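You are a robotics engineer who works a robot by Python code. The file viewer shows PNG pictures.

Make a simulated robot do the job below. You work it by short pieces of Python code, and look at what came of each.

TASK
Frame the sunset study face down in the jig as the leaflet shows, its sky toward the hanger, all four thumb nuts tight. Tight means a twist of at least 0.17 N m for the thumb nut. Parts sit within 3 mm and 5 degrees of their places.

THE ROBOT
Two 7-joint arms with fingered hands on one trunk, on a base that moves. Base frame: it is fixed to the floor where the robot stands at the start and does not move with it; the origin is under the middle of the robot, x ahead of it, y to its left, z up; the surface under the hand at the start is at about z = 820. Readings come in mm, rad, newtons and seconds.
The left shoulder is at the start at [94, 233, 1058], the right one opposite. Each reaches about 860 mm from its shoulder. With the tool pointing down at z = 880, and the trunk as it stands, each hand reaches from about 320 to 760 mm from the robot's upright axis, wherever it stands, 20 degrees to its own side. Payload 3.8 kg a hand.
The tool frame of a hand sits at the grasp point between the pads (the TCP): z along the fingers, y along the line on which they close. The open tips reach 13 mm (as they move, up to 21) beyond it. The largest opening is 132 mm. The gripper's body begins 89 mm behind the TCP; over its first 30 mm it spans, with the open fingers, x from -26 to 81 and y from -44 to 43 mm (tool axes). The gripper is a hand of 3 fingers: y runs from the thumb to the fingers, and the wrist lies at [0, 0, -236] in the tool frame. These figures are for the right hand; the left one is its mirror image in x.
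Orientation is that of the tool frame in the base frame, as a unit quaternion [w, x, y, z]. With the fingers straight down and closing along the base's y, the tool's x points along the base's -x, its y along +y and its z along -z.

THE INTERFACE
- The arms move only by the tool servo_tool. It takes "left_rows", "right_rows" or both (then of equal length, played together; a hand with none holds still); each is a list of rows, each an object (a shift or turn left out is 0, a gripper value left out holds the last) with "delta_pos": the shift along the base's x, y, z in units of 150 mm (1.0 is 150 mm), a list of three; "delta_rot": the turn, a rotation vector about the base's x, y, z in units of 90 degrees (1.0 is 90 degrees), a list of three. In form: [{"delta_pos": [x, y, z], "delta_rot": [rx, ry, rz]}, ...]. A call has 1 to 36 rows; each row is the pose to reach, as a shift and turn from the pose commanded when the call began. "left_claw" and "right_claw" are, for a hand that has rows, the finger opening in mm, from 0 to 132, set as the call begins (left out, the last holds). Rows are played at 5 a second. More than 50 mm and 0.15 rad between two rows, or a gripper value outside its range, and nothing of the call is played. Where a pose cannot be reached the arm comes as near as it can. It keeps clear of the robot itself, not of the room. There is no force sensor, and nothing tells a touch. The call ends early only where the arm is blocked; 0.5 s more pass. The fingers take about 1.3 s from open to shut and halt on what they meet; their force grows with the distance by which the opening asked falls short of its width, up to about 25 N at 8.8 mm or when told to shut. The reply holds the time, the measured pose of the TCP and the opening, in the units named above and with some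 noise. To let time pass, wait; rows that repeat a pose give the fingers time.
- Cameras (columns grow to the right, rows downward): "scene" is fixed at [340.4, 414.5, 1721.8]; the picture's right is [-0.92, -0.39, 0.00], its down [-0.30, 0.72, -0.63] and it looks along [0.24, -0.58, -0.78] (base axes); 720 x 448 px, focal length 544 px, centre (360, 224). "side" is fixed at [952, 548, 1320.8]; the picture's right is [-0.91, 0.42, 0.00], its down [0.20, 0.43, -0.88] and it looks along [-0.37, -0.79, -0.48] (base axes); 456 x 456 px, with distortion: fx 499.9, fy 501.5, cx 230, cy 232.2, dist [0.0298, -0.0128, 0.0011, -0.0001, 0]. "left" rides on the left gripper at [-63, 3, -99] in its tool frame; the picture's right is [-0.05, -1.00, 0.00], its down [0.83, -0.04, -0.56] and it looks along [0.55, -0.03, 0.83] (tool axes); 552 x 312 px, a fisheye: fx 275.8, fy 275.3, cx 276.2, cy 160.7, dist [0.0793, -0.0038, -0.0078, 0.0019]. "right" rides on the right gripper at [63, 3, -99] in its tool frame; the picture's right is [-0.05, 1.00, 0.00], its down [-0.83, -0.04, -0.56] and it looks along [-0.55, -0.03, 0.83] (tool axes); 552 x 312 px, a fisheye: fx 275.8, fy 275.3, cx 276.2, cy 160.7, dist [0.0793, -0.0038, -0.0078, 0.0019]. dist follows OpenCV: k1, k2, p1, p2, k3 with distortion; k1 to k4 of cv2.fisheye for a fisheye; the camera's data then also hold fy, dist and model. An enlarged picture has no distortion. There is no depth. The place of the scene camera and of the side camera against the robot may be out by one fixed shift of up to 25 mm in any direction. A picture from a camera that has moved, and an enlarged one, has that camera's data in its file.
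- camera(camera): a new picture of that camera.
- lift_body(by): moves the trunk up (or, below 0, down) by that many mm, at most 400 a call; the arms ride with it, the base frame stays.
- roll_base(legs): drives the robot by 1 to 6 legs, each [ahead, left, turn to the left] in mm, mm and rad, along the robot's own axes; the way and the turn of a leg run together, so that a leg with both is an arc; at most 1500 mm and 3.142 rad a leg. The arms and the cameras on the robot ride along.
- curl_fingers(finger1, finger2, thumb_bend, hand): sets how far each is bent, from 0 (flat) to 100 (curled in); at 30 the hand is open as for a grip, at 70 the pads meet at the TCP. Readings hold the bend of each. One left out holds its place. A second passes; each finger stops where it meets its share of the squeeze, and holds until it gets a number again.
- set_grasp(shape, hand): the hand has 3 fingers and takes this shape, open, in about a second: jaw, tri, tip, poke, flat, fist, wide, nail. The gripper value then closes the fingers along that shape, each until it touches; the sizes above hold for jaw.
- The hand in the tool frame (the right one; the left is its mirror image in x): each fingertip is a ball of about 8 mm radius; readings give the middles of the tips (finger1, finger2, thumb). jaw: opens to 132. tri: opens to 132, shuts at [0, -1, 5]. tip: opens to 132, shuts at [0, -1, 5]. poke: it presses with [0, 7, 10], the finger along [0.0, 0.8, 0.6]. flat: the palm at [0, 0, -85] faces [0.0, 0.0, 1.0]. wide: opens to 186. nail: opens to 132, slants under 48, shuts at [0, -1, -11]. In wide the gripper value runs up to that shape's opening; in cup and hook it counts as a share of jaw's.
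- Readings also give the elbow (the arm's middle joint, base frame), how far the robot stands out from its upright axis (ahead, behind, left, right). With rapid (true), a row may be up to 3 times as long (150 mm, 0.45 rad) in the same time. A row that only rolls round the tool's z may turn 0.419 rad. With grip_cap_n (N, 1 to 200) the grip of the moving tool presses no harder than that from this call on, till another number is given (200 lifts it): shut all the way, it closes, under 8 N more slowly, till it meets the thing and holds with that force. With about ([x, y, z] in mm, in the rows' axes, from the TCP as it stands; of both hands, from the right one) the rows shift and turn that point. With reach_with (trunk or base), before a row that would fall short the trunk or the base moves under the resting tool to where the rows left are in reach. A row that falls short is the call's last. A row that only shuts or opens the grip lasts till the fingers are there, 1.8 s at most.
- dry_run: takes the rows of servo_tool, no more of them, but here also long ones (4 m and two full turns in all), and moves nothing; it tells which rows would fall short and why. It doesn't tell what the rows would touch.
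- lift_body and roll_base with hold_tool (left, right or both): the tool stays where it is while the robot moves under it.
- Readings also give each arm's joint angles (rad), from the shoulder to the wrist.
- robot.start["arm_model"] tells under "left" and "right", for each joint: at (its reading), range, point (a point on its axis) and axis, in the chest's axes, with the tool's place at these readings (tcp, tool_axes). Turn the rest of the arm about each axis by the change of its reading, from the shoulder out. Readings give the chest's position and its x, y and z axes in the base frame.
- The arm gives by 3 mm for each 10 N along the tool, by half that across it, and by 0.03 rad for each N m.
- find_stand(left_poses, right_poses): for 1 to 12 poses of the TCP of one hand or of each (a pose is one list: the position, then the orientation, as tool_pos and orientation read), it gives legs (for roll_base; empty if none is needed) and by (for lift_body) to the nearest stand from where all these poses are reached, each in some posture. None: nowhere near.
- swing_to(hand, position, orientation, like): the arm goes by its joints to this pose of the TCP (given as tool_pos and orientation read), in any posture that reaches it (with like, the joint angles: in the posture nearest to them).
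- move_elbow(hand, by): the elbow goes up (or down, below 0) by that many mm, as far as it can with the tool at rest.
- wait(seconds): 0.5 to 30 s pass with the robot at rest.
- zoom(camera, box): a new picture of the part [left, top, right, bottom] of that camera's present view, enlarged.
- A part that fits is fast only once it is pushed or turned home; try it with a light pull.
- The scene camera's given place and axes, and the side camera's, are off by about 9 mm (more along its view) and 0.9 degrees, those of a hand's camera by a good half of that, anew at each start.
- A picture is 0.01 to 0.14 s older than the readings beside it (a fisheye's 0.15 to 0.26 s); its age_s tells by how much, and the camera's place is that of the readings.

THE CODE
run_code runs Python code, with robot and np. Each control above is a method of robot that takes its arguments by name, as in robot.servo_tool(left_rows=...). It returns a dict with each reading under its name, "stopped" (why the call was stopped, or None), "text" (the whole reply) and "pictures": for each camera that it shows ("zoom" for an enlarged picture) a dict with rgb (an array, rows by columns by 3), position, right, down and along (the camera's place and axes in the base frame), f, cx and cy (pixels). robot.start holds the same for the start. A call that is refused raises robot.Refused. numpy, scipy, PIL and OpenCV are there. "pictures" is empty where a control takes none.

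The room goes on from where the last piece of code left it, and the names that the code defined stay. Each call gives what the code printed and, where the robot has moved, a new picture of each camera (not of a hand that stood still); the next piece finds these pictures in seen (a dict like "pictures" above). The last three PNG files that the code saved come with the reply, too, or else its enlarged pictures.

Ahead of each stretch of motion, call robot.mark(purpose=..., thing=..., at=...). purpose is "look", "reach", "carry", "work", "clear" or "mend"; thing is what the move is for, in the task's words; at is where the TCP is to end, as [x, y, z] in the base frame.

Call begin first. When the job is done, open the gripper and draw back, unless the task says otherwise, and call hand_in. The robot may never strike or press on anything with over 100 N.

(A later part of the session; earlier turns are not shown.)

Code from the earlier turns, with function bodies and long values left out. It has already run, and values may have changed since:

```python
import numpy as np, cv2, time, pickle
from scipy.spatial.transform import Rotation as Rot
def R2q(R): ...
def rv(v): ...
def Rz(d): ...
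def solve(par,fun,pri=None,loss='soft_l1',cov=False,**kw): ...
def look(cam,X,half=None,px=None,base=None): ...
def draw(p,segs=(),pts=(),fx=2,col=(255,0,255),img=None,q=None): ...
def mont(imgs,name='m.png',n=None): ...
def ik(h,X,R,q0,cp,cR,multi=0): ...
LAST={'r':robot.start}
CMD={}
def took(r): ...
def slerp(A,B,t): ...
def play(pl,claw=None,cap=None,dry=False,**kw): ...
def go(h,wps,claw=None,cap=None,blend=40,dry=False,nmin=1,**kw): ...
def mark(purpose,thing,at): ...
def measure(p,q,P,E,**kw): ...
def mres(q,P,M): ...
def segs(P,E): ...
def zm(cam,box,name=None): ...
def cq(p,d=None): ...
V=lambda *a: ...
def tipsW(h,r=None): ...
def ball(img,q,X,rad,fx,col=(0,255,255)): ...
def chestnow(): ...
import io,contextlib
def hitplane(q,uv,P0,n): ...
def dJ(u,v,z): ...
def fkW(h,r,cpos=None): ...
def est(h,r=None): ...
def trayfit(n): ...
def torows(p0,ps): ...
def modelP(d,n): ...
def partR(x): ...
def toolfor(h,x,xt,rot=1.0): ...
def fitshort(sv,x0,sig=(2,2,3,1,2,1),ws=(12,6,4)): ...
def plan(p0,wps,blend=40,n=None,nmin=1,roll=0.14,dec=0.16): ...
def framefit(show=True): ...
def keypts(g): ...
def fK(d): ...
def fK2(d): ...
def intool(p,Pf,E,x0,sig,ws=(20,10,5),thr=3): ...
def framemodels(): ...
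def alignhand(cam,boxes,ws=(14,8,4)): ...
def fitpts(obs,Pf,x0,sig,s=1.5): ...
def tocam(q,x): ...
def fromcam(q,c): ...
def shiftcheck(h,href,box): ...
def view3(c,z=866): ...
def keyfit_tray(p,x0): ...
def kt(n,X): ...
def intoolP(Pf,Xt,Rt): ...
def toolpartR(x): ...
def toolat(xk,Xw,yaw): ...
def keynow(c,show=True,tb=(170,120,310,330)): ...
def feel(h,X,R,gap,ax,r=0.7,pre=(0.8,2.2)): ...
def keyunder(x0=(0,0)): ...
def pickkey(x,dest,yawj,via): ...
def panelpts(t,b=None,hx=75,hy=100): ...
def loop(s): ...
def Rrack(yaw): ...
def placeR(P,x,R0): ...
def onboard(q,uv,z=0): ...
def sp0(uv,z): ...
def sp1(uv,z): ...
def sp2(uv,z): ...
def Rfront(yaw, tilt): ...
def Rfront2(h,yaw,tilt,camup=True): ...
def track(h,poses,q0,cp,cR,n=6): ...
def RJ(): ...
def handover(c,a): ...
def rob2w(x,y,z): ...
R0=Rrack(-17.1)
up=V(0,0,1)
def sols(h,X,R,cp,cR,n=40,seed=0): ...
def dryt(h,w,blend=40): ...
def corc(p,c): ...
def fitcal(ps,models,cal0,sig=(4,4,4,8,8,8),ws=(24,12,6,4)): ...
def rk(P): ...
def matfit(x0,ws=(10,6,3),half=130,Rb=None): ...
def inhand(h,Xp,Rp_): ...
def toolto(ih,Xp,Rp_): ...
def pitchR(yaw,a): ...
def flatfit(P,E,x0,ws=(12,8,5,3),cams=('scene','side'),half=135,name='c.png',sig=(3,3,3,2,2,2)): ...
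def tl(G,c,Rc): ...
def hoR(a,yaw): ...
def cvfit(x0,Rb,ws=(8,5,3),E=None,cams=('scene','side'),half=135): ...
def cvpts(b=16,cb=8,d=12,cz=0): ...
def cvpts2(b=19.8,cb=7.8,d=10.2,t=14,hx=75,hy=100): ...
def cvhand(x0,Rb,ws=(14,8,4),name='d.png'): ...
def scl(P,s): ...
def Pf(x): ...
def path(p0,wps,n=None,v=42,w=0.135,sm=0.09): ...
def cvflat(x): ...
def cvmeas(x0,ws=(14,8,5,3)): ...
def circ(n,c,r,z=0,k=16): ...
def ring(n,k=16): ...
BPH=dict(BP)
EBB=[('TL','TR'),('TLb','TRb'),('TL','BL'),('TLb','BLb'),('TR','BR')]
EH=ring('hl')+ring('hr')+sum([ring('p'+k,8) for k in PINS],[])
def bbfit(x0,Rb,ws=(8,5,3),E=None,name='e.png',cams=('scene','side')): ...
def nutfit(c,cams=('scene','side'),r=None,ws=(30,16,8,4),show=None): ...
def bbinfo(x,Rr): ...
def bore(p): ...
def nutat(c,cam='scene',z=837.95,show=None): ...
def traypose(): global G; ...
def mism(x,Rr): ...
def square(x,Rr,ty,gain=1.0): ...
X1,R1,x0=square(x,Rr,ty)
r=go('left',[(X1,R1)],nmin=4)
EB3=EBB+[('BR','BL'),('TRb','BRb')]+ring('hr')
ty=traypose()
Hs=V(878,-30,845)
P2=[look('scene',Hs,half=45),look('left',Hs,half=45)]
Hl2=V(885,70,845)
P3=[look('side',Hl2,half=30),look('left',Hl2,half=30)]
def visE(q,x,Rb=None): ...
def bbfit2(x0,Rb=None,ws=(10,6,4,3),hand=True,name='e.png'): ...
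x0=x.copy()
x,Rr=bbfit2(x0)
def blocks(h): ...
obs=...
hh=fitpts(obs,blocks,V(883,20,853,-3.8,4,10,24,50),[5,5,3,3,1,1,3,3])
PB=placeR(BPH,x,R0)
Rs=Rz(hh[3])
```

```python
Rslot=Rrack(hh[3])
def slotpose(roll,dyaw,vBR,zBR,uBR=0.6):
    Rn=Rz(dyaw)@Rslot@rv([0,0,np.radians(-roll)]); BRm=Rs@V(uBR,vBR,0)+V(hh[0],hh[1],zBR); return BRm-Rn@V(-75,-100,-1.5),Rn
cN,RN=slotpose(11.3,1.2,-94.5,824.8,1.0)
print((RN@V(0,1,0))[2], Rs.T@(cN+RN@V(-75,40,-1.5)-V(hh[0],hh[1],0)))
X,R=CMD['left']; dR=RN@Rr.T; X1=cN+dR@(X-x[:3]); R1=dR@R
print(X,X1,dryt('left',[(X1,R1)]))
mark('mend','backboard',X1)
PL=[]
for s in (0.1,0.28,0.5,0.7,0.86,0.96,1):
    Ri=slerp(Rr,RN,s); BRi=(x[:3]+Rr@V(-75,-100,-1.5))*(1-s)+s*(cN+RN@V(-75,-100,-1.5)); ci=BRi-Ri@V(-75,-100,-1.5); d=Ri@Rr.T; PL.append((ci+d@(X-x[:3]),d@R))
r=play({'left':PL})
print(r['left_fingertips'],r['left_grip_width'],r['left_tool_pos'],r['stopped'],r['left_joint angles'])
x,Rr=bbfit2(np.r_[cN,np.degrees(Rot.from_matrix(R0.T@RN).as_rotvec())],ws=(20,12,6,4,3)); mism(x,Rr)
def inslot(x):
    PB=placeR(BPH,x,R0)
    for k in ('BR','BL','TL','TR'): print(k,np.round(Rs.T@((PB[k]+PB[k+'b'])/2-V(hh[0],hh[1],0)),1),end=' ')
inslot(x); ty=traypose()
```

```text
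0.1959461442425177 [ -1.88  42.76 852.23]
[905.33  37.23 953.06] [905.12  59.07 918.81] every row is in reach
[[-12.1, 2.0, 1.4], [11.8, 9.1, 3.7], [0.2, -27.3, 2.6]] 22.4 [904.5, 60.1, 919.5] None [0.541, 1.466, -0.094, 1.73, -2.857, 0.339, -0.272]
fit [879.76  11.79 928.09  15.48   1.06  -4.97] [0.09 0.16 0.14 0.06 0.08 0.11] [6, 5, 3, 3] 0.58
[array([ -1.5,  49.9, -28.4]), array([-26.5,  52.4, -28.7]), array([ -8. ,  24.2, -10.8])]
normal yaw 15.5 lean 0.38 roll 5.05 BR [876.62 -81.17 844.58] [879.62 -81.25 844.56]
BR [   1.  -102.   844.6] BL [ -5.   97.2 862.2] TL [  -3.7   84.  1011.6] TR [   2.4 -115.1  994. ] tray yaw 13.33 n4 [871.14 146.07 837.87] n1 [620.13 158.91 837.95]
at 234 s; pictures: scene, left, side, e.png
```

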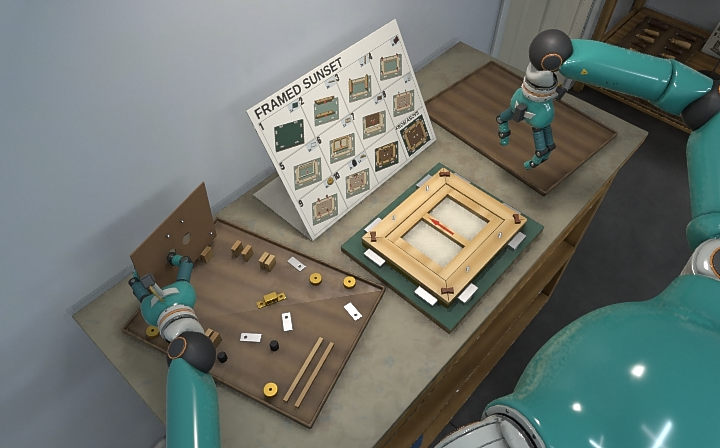

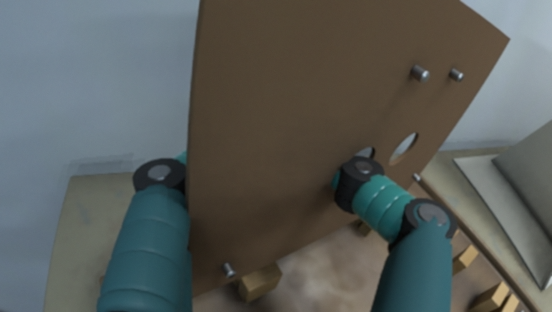

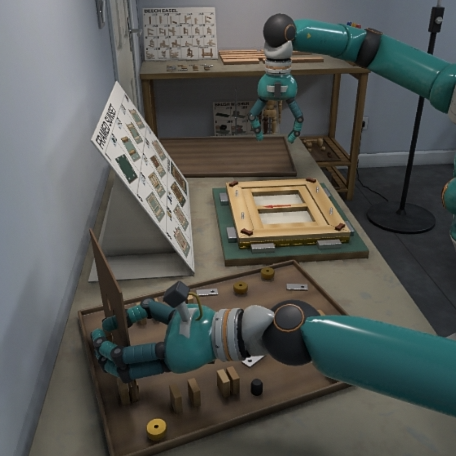

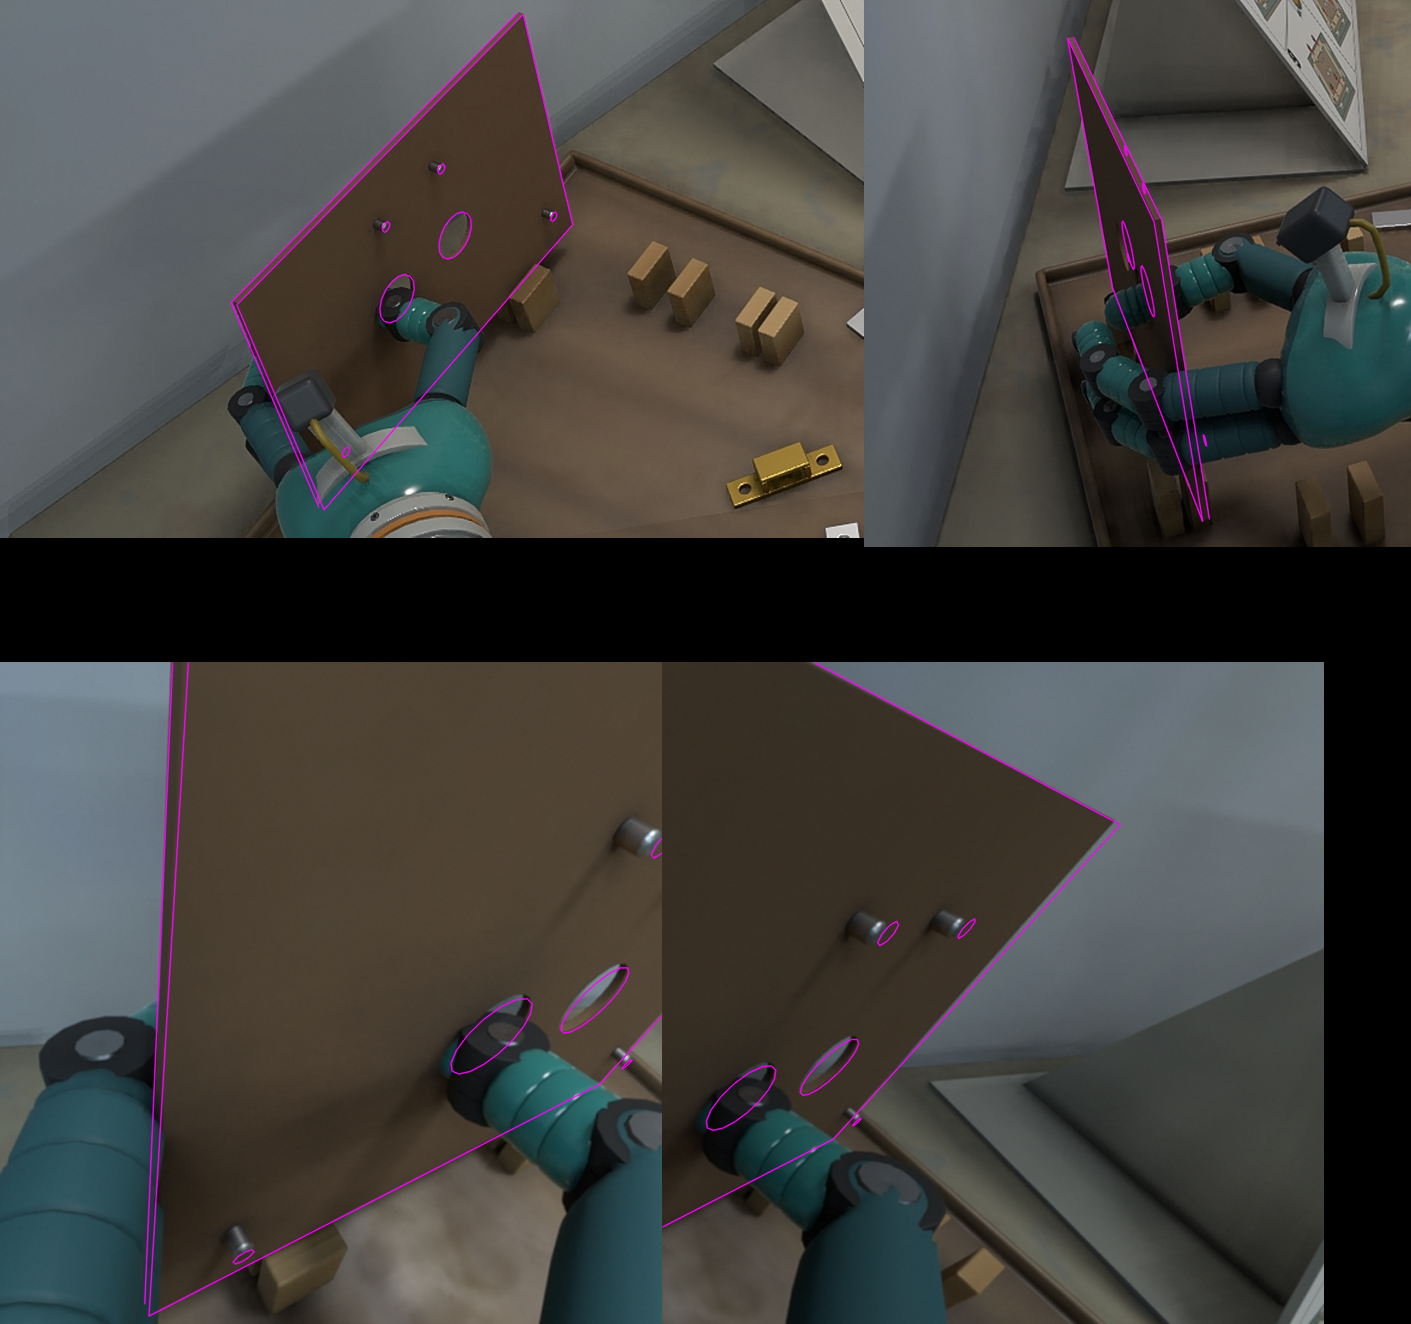

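```python
X,R=CMD['left']
mark('mend','backboard',X-5*up)
r=play({'left':[(X,R),(X-1*up,R),(X-3*up,R),(X-5*up,R)]},{'left':37})
print(r['left_fingertips'],r['left_grip_width'],r['left_tool_pos'],r['stopped'],r['left_joint angles'])
cN,RN=slotpose(11.0,1.5,-96,824.8,1.0); xN=np.r_[cN,np.degrees(Rot.from_matrix(R0.T@RN).as_rotvec())]
A=[look('scene',cN,half=135),look('side',cN,half=135)]
mont([draw(p,segs(placeR(BPH,xN,R0),loop('')),fx=1.3) for p in A],'f.png')
```

```text
[[-12.4, 26.3, 5.1], [11.6, 26.8, 5.3], [0.3, -35.5, 3.6]] 44.0 [903.5, 59.9, 914.3] None [0.538, 1.421, -0.063, 1.726, -2.8, 0.353, -0.387]
at 240 s; pictures: scene, left, side, f.png
```

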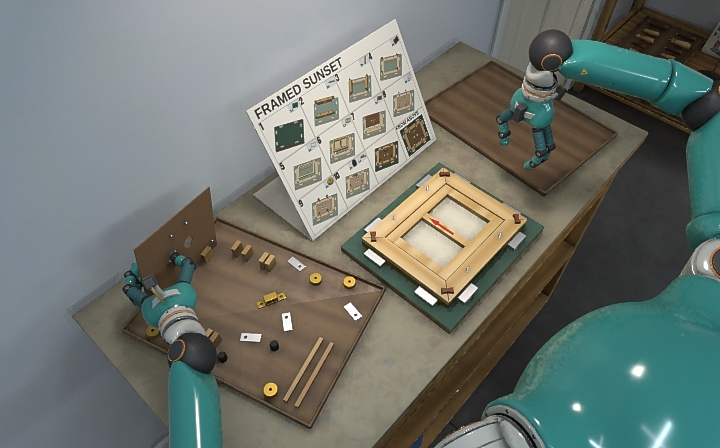

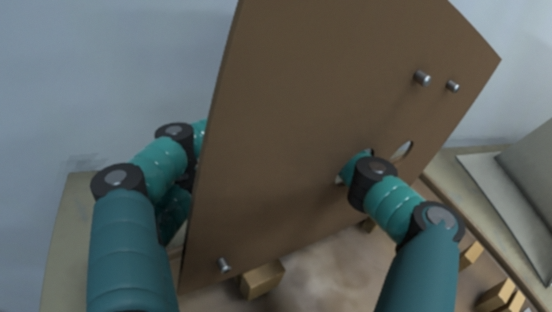

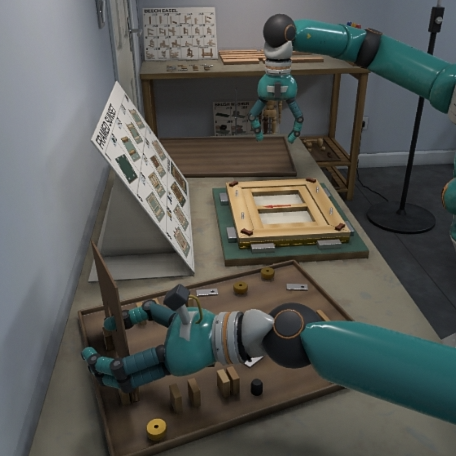

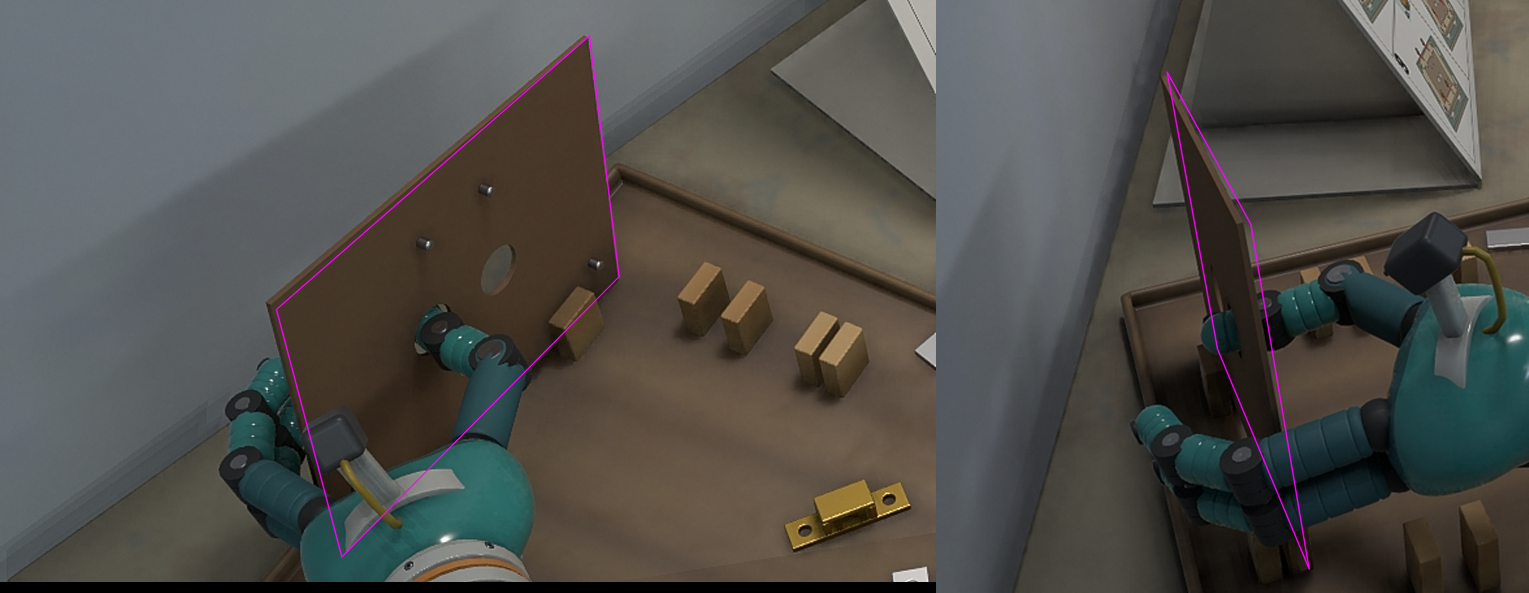

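```python
x0=xN.copy(); x0[0]+=1.5; x0[4]+=1.2
x,Rr=bbfit2(x0,ws=(12,8,5,3)); mism(x,Rr); inslot(x); ty=traypose()
print(LAST['r']['left_elbow'],LAST['r']['chest position'])
```

```text
fit [880.32   9.38 917.87  14.83   2.2  -11.56] [0.11 0.17 0.14 0.06 0.1  0.11] [5, 5, 3, 3] 0.61
[array([ -9.4,  70. , -42.2]), array([-32.5,  65.9, -37.5]), array([-4.5, 19.1, -5.2])]
normal yaw 14.95 lean 0.68 roll 11.72 BR [876.12 -73.2  824.13] [879.11 -73.32 824.09]
BR [  0.1 -94.  824.1] BL [ -3.7 101.7 864.7] TL [  -1.3   71.3 1011.6] TR [   2.5 -124.5  971. ] tray yaw 13.36 n4 [871.13 146.24 837.98] n1 [620.15 158.98 837.95]
[517.6, 417.9, 973.0] [112.3, 28.2, 1047.8]
at 240 s; pictures: e.png
```

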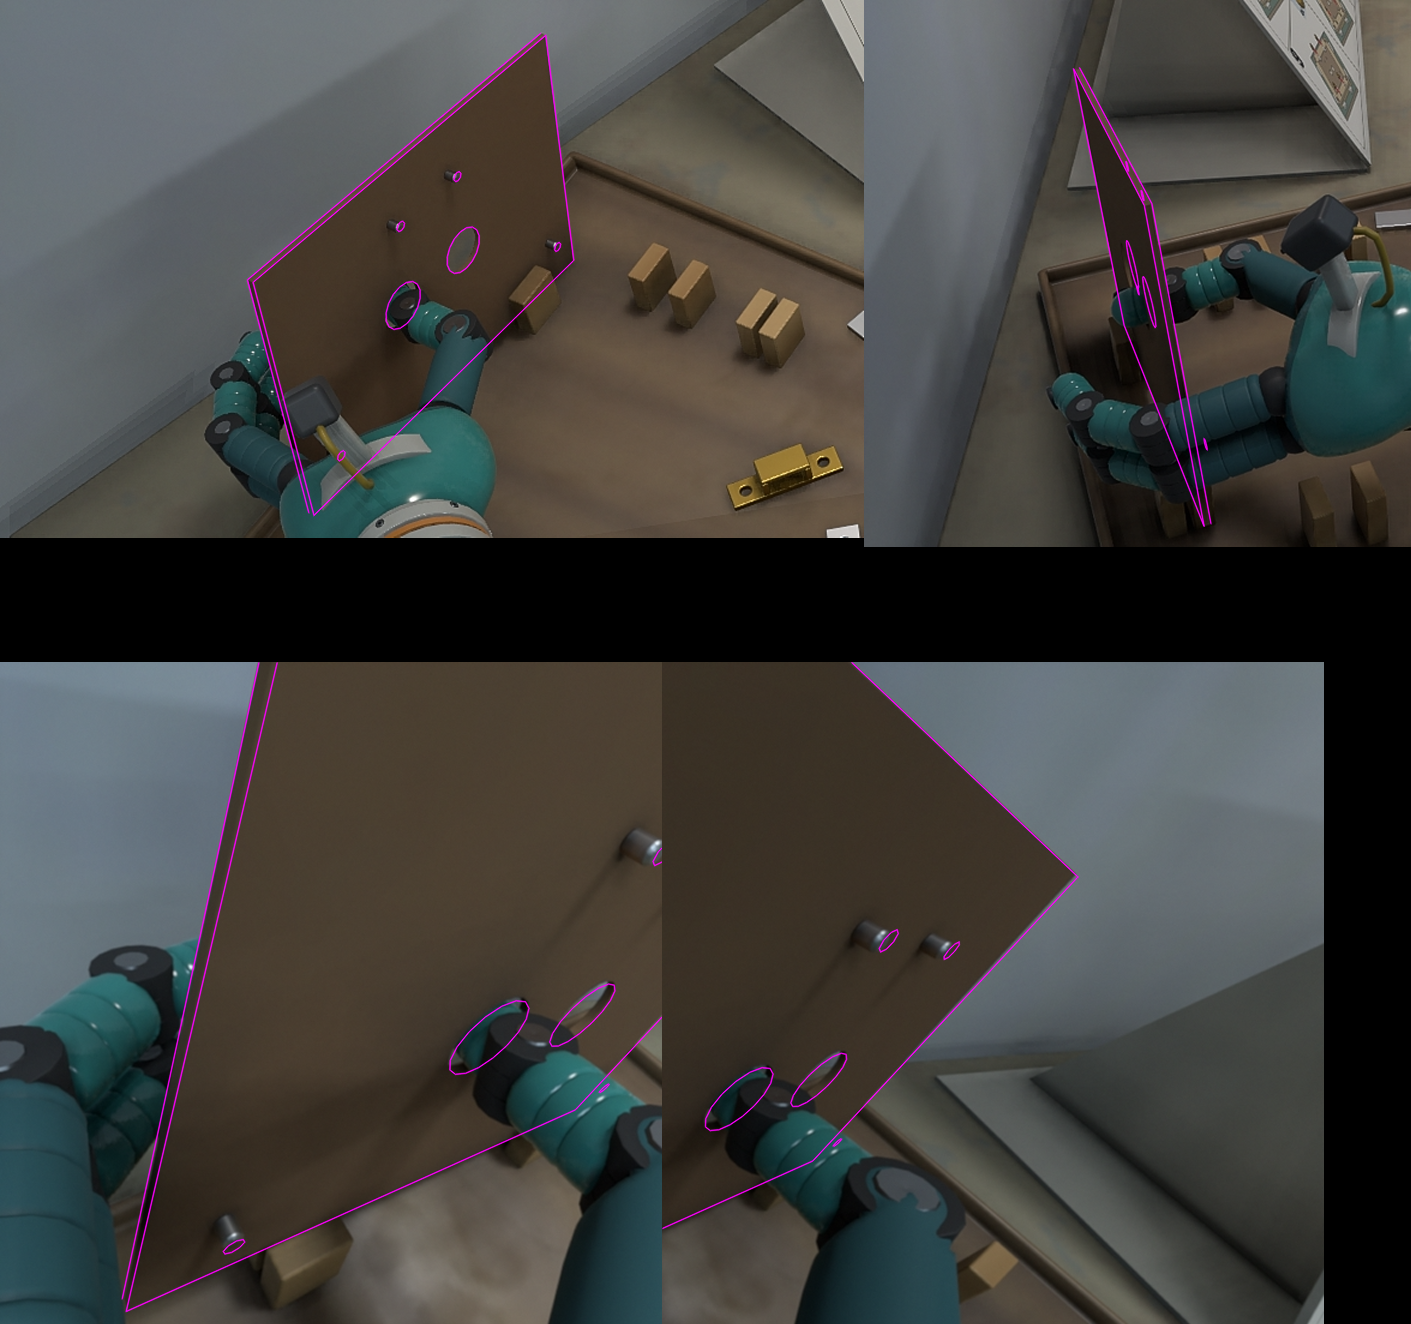

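```python
cp,cR=chestnow(); q0=LAST['r']['left_joint angles']
def frontal(xp,Rp_,tilt,dyaw=0,th=(-5.2,23.5,-1.5),w=70):
    R=Rp_@Rrack(0).T@Rfront(dyaw,tilt); return xp+Rp_@V(*th)-R@V(-0.2,-(w/2+9.4),4.0),R
for dz in (0,-50):
  for tilt in (0,5,10,15):
    X,R=frontal(x[:3],Rr,tilt); q,e,m,el=ik('left',X,R,q0,cp+V(0,0,dz),cR); print(dz,tilt,np.round(q,2),round(e,1),round(m,2),el.round())
for tilt in (5,10,15):
    X,R=frontal(x[:3],Rr,tilt); print(tilt,dryt('left',[(X,R),(X+40*up,R)]))
# top-edge pinch
Rt_=Rr@np.array([[0,-1,0],[0,0,1.],[-1,0,0]]).T
for ang in (0,30,45):
    R=Rr@rv([0,0,np.radians(ang)])@Rr.T@Rt_; X=x[:3]+Rr@V(72,30+ang,-1.5); q,e,m,el=ik('left',X,R,[2.2,1.2,-1.3,.8,-1.5,1.8,.6],cp,cR); print('top',ang,np.round(q,2),round(e,1),round(m,2))
print(robot.find_stand(left_poses=[[float(v) for v in x[:3]+Rr@V(72,0,-1.5)+40*up]+R2q(Rt_)])['text'][:400])
```

```text
0 0 [ 2.47  1.23 -2.57  1.89 -2.86  1.46  0.68] 49.1 0.0 [ 585.  218. 1176.]
0 5 [ 2.52  1.32 -2.57  1.92 -2.86  1.37  0.61] 33.4 0.0 [ 580.  244. 1182.]
0 10 [ 2.56  1.39 -2.57  1.95 -2.86  1.29  0.54] 15.9 0.0 [ 574.  267. 1184.]
0 15 [ 2.46  1.51 -2.39  1.96 -2.86  1.25  0.39] 0.1 0.0 [ 570.  302. 1164.]
-50 0 [ 2.62  1.36 -2.57  1.95 -2.86  1.4   0.53] 43.1 0.0 [ 570.  258. 1148.]
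-50 5 [ 2.66  1.44 -2.57  1.97 -2.86  1.32  0.45] 24.6 0.0 [ 563.  283. 1147.]
-50 10 [ 2.69  1.5  -2.57  1.99 -2.86  1.25  0.39] 4.6 0.0 [ 558.  303. 1143.]
-50 15 [ 1.65  1.65 -1.22  1.99 -2.82  1.34 -0.07] 0.0 0.05 [ 564.  353. 1045.]
5 left hand would fall short: row 4, 5, 6, 7, 8, 9, 10, 11 (row 4: joint 5 at its end (1 is at the shoulder); short by 7.0 mm and 0.157 rad; another posture of the arm reaches the last pose; with reach_with the robot looks for a place from which the rows are in 
10 left hand would fall short: row 4, 5, 6, 7, 8, 9, 10, 11 (row 4: joint 5 at its end (1 is at the shoulder); short by 7.0 mm and 0.14 rad; another posture of the arm reaches the last pose; with reach_with the robot looks for a place from which the rows are in r
15 left hand would fall short: row 4, 5, 6, 7, 8, 9, 10, 11 (row 4: joint 5 at its end (1 is at the shoulder); short by 6.0 mm and 0.14 rad; another posture of the arm reaches the last pose; with reach_with the robot looks for a place from which the rows are in r
top 0 [ 2.26  0.85 -1.51  0.19 -1.64  1.85  0.35] 28.6 0.15
top 30 [ 2.22  1.08 -1.39  0.19 -1.26  1.77  0.25] 6.3 0.16
top 45 [ 2.15  1.2  -1.4   0.21 -0.97  1.74  0.19] 0.9 0.17
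legs: [[0.0, 0.0, -1.047]]
by: 100.0
at 240 s; pictures: scene, side
```

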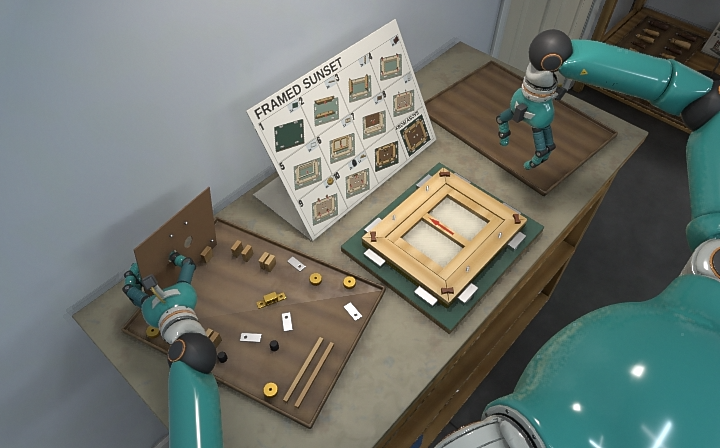

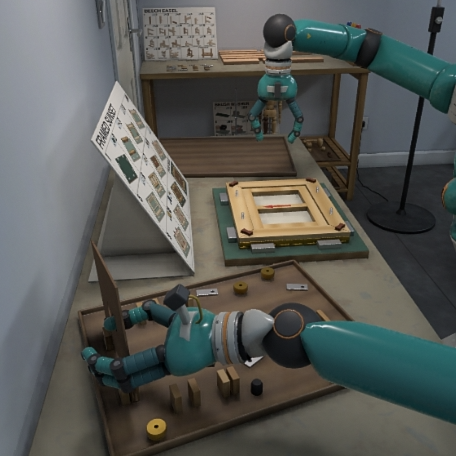

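```python
xS=x.copy(); RS_=Rr.copy()
X,R=CMD['left']; tht=V(0.3,-35.5,3.6); th0=RS_.T@(X+R@tht-xS[:3]); print(th0)
def rowsfor(tilt,dy=-2.0):
    XG,RG=frontal(xS[:3],RS_,tilt,dy); XP=XG+RS_@V(0,0,17)
    th1=RS_.T@(XP+RG@tht-xS[:3]); rows=[]
    for a,b,s in ((0.15,0.0,0),(0.5,0.15,0.02),(0.85,0.4,0.1),(1,0.7,0.26),(1,0.9,0.45),(1,1,0.64),(1,1,0.82),(1,1,0.95),(1,1,1)):
        t=th0+(th1-th0)*V(b,b,a); t[1]=max(t[1],th0[1]+min(a*6,2.5)); Ri=slerp(R,RG,s); rows.append((xS[:3]+RS_@t-Ri@tht,Ri))
    return rows,XG,RG
for tilt in (18,20,22,24):
    rows,XG,RG=rowsfor(tilt)
    extra=[(XG,RG),(XG+35*up,RG)]
    with contextlib.redirect_stdout(io.StringIO()): rr=play({'left':rows+extra},dry=True)
    print(tilt,rr['text'].split('\n')[0][:200])
for Xi,Ri in rows: print([np.round(RS_.T@(Xi+Ri@V(*t)-xS[:3])).tolist() for t in ((12,80,3),(-12,80,3),tht)])
```

```text
[-4.74 18.24 -6.97]
18 left hand would fall short: row 6, 7, 8, 9, 10, 11 (row 6: joint 5 at its end (1 is at the shoulder); short by 4.0 mm and 0.105 rad; another posture of the arm reaches the last pose; with reach_with t
20 left hand would fall short: row 6 (row 6: joint 5 at its end (1 is at the shoulder); short by 2.0 mm and 0.052 rad; another posture of the arm reaches the last pose; with reach_with the robot looks fo
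22 every row is in reach
24 every row is in reach
[[-48.0, 110.0, -62.0], [-25.0, 114.0, -67.0], [-5.0, 19.0, -4.0]]
[[-48.0, 112.0, -53.0], [-25.0, 117.0, -58.0], [-5.0, 21.0, 4.0]]
[[-46.0, 119.0, -40.0], [-23.0, 123.0, -46.0], [-5.0, 24.0, 12.0]]
[[-42.0, 129.0, -28.0], [-19.0, 132.0, -34.0], [-5.0, 28.0, 16.0]]
[[-37.0, 138.0, -16.0], [-14.0, 140.0, -23.0], [-5.0, 31.0, 16.0]]
[[-30.0, 144.0, -5.0], [-8.0, 145.0, -13.0], [-5.0, 32.0, 16.0]]
[[-23.0, 147.0, 6.0], [-1.0, 147.0, -3.0], [-5.0, 32.0, 16.0]]
[[-18.0, 148.0, 14.0], [4.0, 148.0, 5.0], [-5.0, 32.0, 16.0]]
[[-16.0, 148.0, 17.0], [6.0, 148.0, 7.0], [-5.0, 32.0, 16.0]]
at 240 s; pictures: scene, side
```

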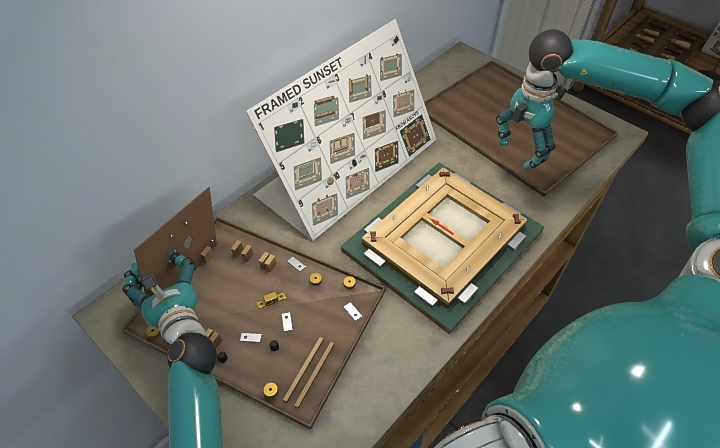

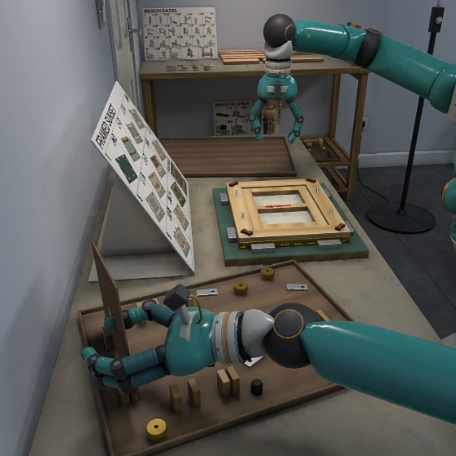

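```python
rows,XG,RG=rowsfor(22)
mark('mend','backboard',rows[-1][0])
r=took(robot.curl_fingers(finger1=27,finger2=27,hand='left'))
print(r['left_fingertips'],r['left_bend'],[np.round(RS_.T@(t-xS[:3]),1) for t in tipsW('left')])
T=[RS_.T@(t-xS[:3]) for t in tipsW('left')]
if min(T[0][1],T[1][1])>106:
    r=play({'left':rows})
    print(r['left_fingertips'],r['left_tool_pos'],CMD['left'][0],r['stopped'],r['left_joint angles'])
x,Rr=bbfit2(xS,ws=(12,8,5,3),hand=False); mism(x,Rr); inslot(x)
```

```text
[[-11.6, 57.6, 6.2], [12.5, 56.8, 6.0], [0.3, -28.3, 5.1]] [40.0, 40.0, 59.0] [array([-18.9,  94.2, -59.4]), array([-41.8,  89.2, -53.6]), array([ -6.5,  23.8, -10.3])]
fit [881.87  10.95 918.31  14.22   2.97 -11.12] [0.09 0.23 0.24 0.06 0.09 0.14] [4, 6] 0.48
[array([-17.8,  93.3, -57.1]), array([-40.7,  88.3, -51.6]), array([-6.4, 22.2, -8.6])]
normal yaw 14.43 lean 1.55 roll 11.38 BR [875.47 -72.08 825.08] [878.47 -72.22 825.  ]
BR [ -0.6 -93.  825. ] BL [ -2.  103.1 864.5] TL [   2.3   73.5 1011.5] TR [   3.7 -122.5  972. ]
at 241 s; pictures: scene, left, side, e.png
```

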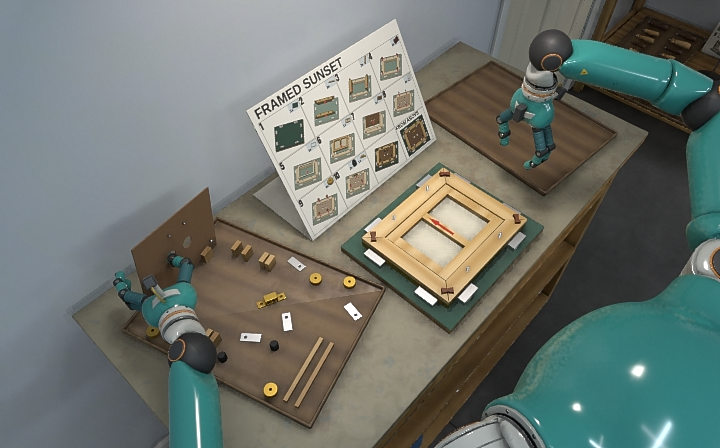

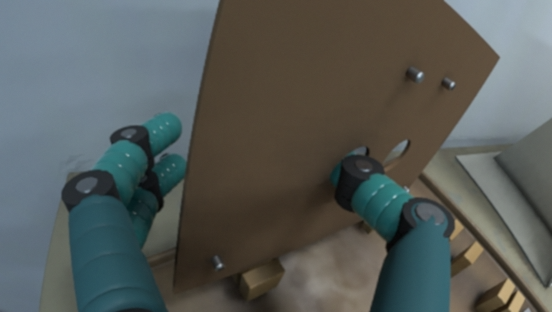

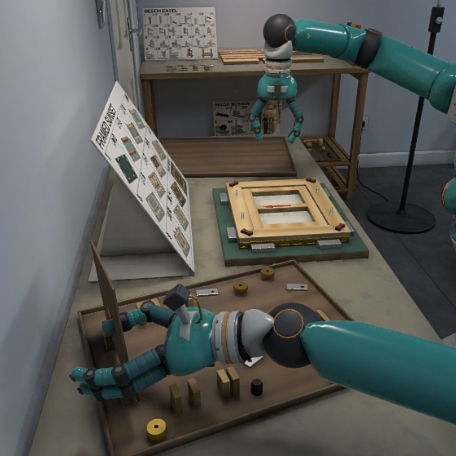

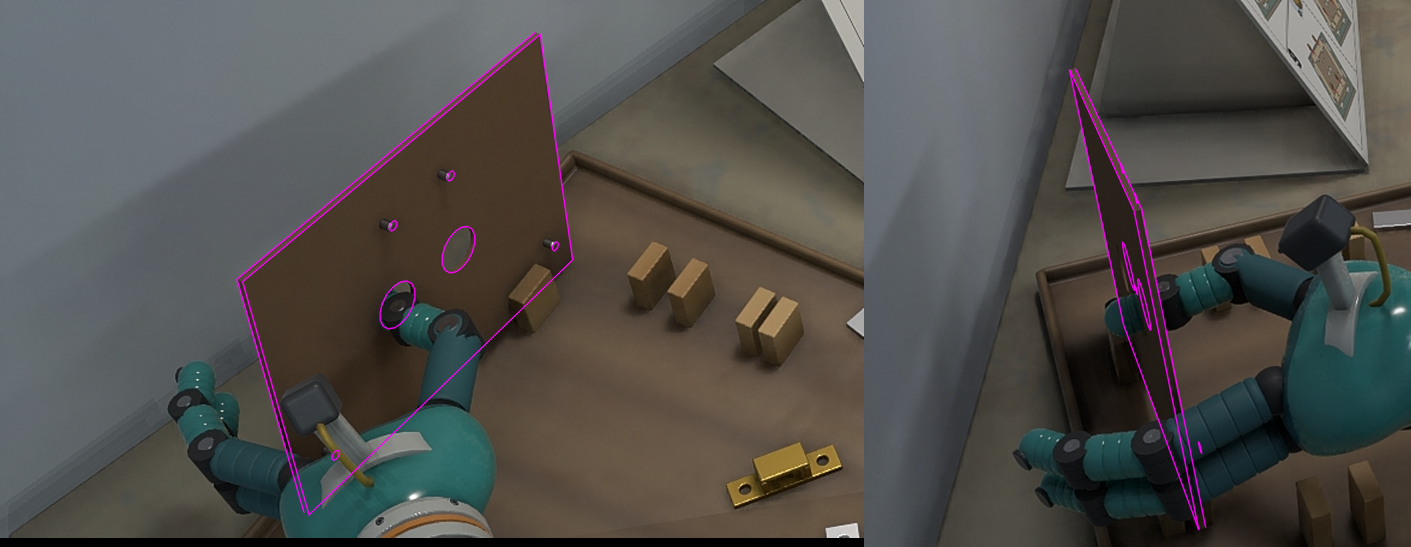

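```python
r=took(robot.wait(seconds=0.7))
xS=x.copy(); RS_=Rr.copy()
T=[RS_.T@(t-xS[:3]) for t in tipsW('left')]; print(r['left_fingertips'],r['left_bend'],np.round(T,1))
tht=np.array(r['left_fingertips'][2]); X,R=CMD['left']; th0=RS_.T@(X+R@tht-xS[:3])
def rowsfor(tilt,dy=-2.0):
    XG,RG=frontal(xS[:3],RS_,tilt,dy); XP=XG+RS_@V(0,0,17)
    th1=RS_.T@(XP+RG@tht-xS[:3]); rows=[]
    for a,b,s in ((0.12,0.0,0),(0.4,0.0,0.02),(0.75,0.15,0.1),(1,0.5,0.24),(1,0.8,0.42),(1,1,0.6),(1,1,0.78),(1,1,0.93),(1,1,1)):
        t=th0+(th1-th0)*V(b,b,a); Ri=slerp(R,RG,s); rows.append((xS[:3]+RS_@t-Ri@tht,Ri))
    return rows,XG,RG
rows,XG,RG=rowsfor(22)
for Xi,Ri in rows: print([np.round(RS_.T@(Xi+Ri@V(*t)-xS[:3])).tolist() for t in r['left_fingertips']])
with contextlib.redirect_stdout(io.StringIO()): rr=play({'left':rows},dry=True)
print(rr['text'].split('\n')[0][:200])
if min(T[0][1],T[1][1])>103 and 'every row' in rr['text']:
    r=play({'left':rows})
    print(r['left_fingertips'],r['left_tool_pos'],CMD['left'][0],r['stopped'],r['left_joint angles'])
    x,Rr=bbfit2(xS,ws=(12,8,5,3),hand=False); mism(x,Rr); inslot(x)
```

```text
[[-11.5, 63.5, 5.7], [12.1, 63.1, 6.2], [0.3, -28.3, 5.1]] [37.0, 37.0, 59.0] [[-19.5  98.4 -59.8]
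 [-42.1  93.5 -55.2]
 [ -6.5  22.3  -8.7]]
[[-20.0, 98.0, -59.0], [-42.0, 93.0, -54.0], [-7.0, 22.0, -7.0]]
[[-19.0, 98.0, -51.0], [-42.0, 93.0, -46.0], [-7.0, 22.0, -1.0]]
[[-18.0, 103.0, -39.0], [-41.0, 99.0, -34.0], [-7.0, 24.0, 8.0]]
[[-15.0, 113.0, -27.0], [-38.0, 109.0, -22.0], [-6.0, 31.0, 14.0]]
[[-11.0, 122.0, -19.0], [-34.0, 119.0, -13.0], [-6.0, 36.0, 14.0]]
[[-7.0, 129.0, -11.0], [-29.0, 127.0, -5.0], [-6.0, 40.0, 14.0]]
[[-2.0, 130.0, -4.0], [-24.0, 129.0, 4.0], [-6.0, 40.0, 14.0]]
[[3.0, 131.0, 3.0], [-20.0, 131.0, 11.0], [-6.0, 40.0, 14.0]]
[[5.0, 131.0, 6.0], [-17.0, 131.0, 14.0], [-6.0, 40.0, 14.0]]
every row is in reach
at 242 s; pictures: scene, left, side
```

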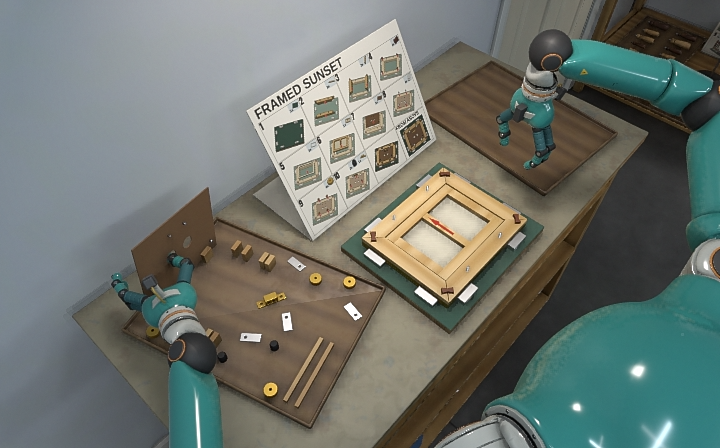

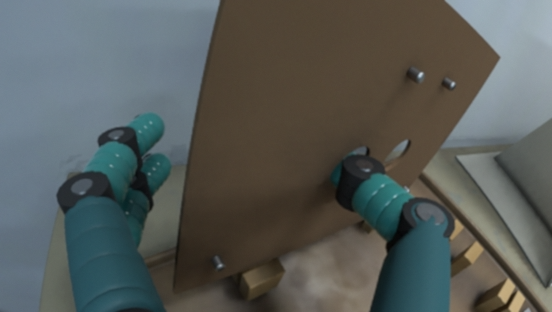

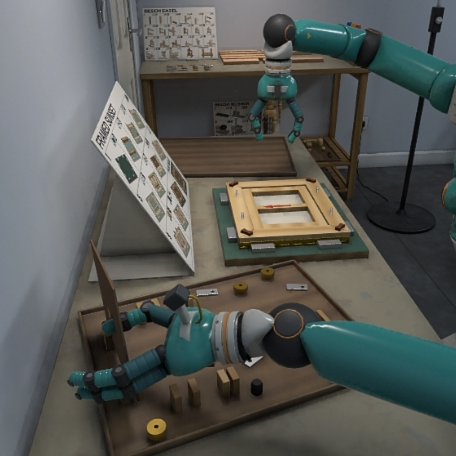

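```python
r=play({'left':rows})
print(r['left_fingertips'],r['left_tool_pos'],CMD['left'][0],r['stopped'],r['left_joint angles'])
x,Rr=bbfit2(xS,ws=(12,8,5,3),hand=False); mism(x,Rr); inslot(x)
```

```text
[[-12.2, 76.9, 4.0], [11.7, 77.2, 4.1], [0.4, -27.0, 4.4]] [866.9, 78.1, 928.7] [867.57  79.12 928.39] None [0.942, 1.36, -0.295, 1.976, -2.843, 1.44, -0.476]
fit [880.32  11.65 918.26  14.44   1.71 -11.91] [0.09 0.21 0.21 0.06 0.08 0.13] [5, 6] 0.38
[array([  5.2, 143.1,   4.6]), array([-16.8, 143.5,  14. ]), array([-5.3, 39.3, 13.7])]
normal yaw 14.51 lean 0.19 roll 11.99 BR [876.29 -70.49 824.12] [879.29 -70.62 824.11]
BR [  0.1 -91.3 824.1] BL [ -2.5 104.3 865.7] TL [  -1.6   73.1 1012.4] TR [   1.  -122.5  970.8]
at 244 s; pictures: scene, left, side, e.png
```

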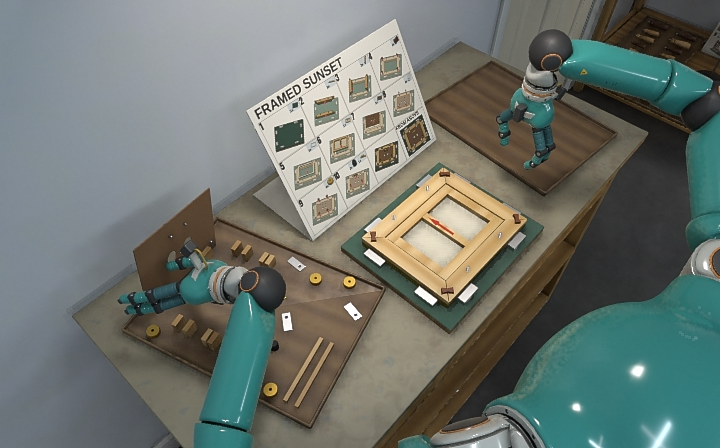

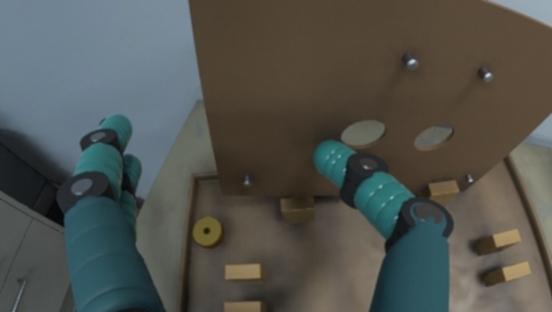

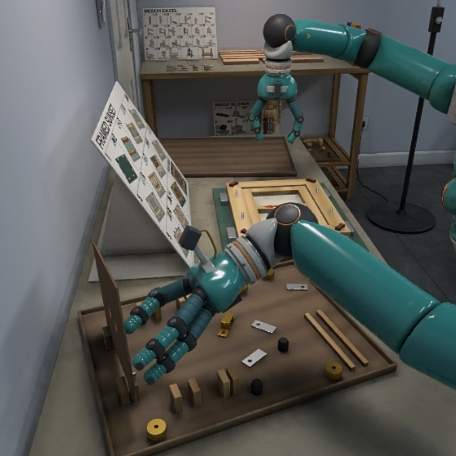

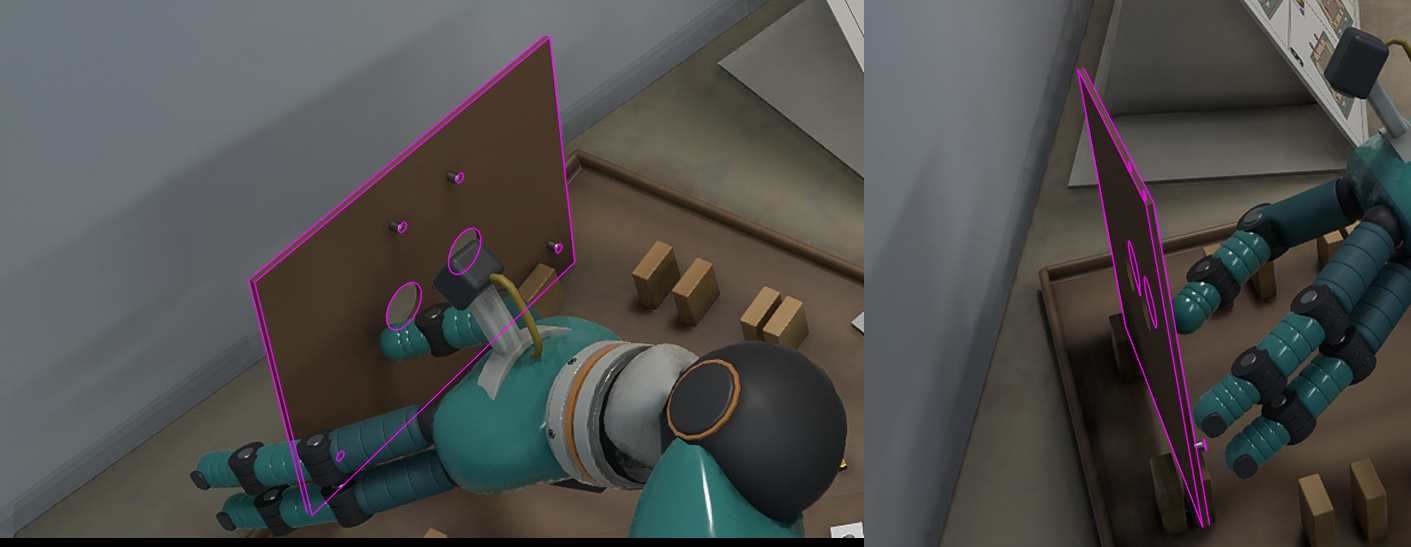

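```python
x,Rr=bbfit2(x,ws=(8,5,3),hand=True); mism(x,Rr)
xS=x.copy(); RS_=Rr.copy()
XG,RG=frontal(xS[:3],RS_,22,-2.0,w=71)
mark('reach','backboard',XG)
r=play({'left':[(XG+RS_@V(0,0,16),RG)]*3},{'left':71},cap=5)
print(r['left_fingertips'],r['left_tool_pos'],CMD['left'][0],r['stopped'],r['left_joint angles'])
T=tipsW('left'); print([np.round(RS_.T@(t-xS[:3]),1) for t in T])
PB=placeR(BPH,xS,R0); ims=[]
for cam,t in (('scene',T[2]),('side',T[2]),('left',T[2]),('left',T[:2].mean(0))):
    p=look(cam,t,half=32); im=draw(p,segs(PB,loop('')+EH),fx=1)
    for tt in T: ball(im,cq(p),tt,8,1)
    ims.append(im)
mont(ims,'f.png',n=2)
```

```text
fit [880.32  11.64 918.42  14.46   1.72 -11.93] [0.09 0.2  0.2  0.06 0.07 0.14] [5, 6, 2, 4] 0.58
[array([  5. , 143.1,   4.6]), array([-17. , 143.5,  13.9]), array([-5.5, 39.3, 13.7])]
normal yaw 14.53 lean 0.2 roll 12.02 BR [876.31 -70.45 824.24] [879.31 -70.59 824.23]
[[-11.8, 50.0, 5.6], [12.4, 50.3, 5.1], [0.3, -55.5, 5.2]] [867.7, 78.9, 928.1] [866.7   80.13 928.95] None [0.965, 1.393, -0.353, 1.988, -2.861, 1.44, -0.426]
[array([  4.3, 116.9,   4.6]), array([-17.9, 117.4,  14.1]), array([-6.7, 11.6, 12.6])]
at 246 s; pictures: scene, left, side, e.png, f.png
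```

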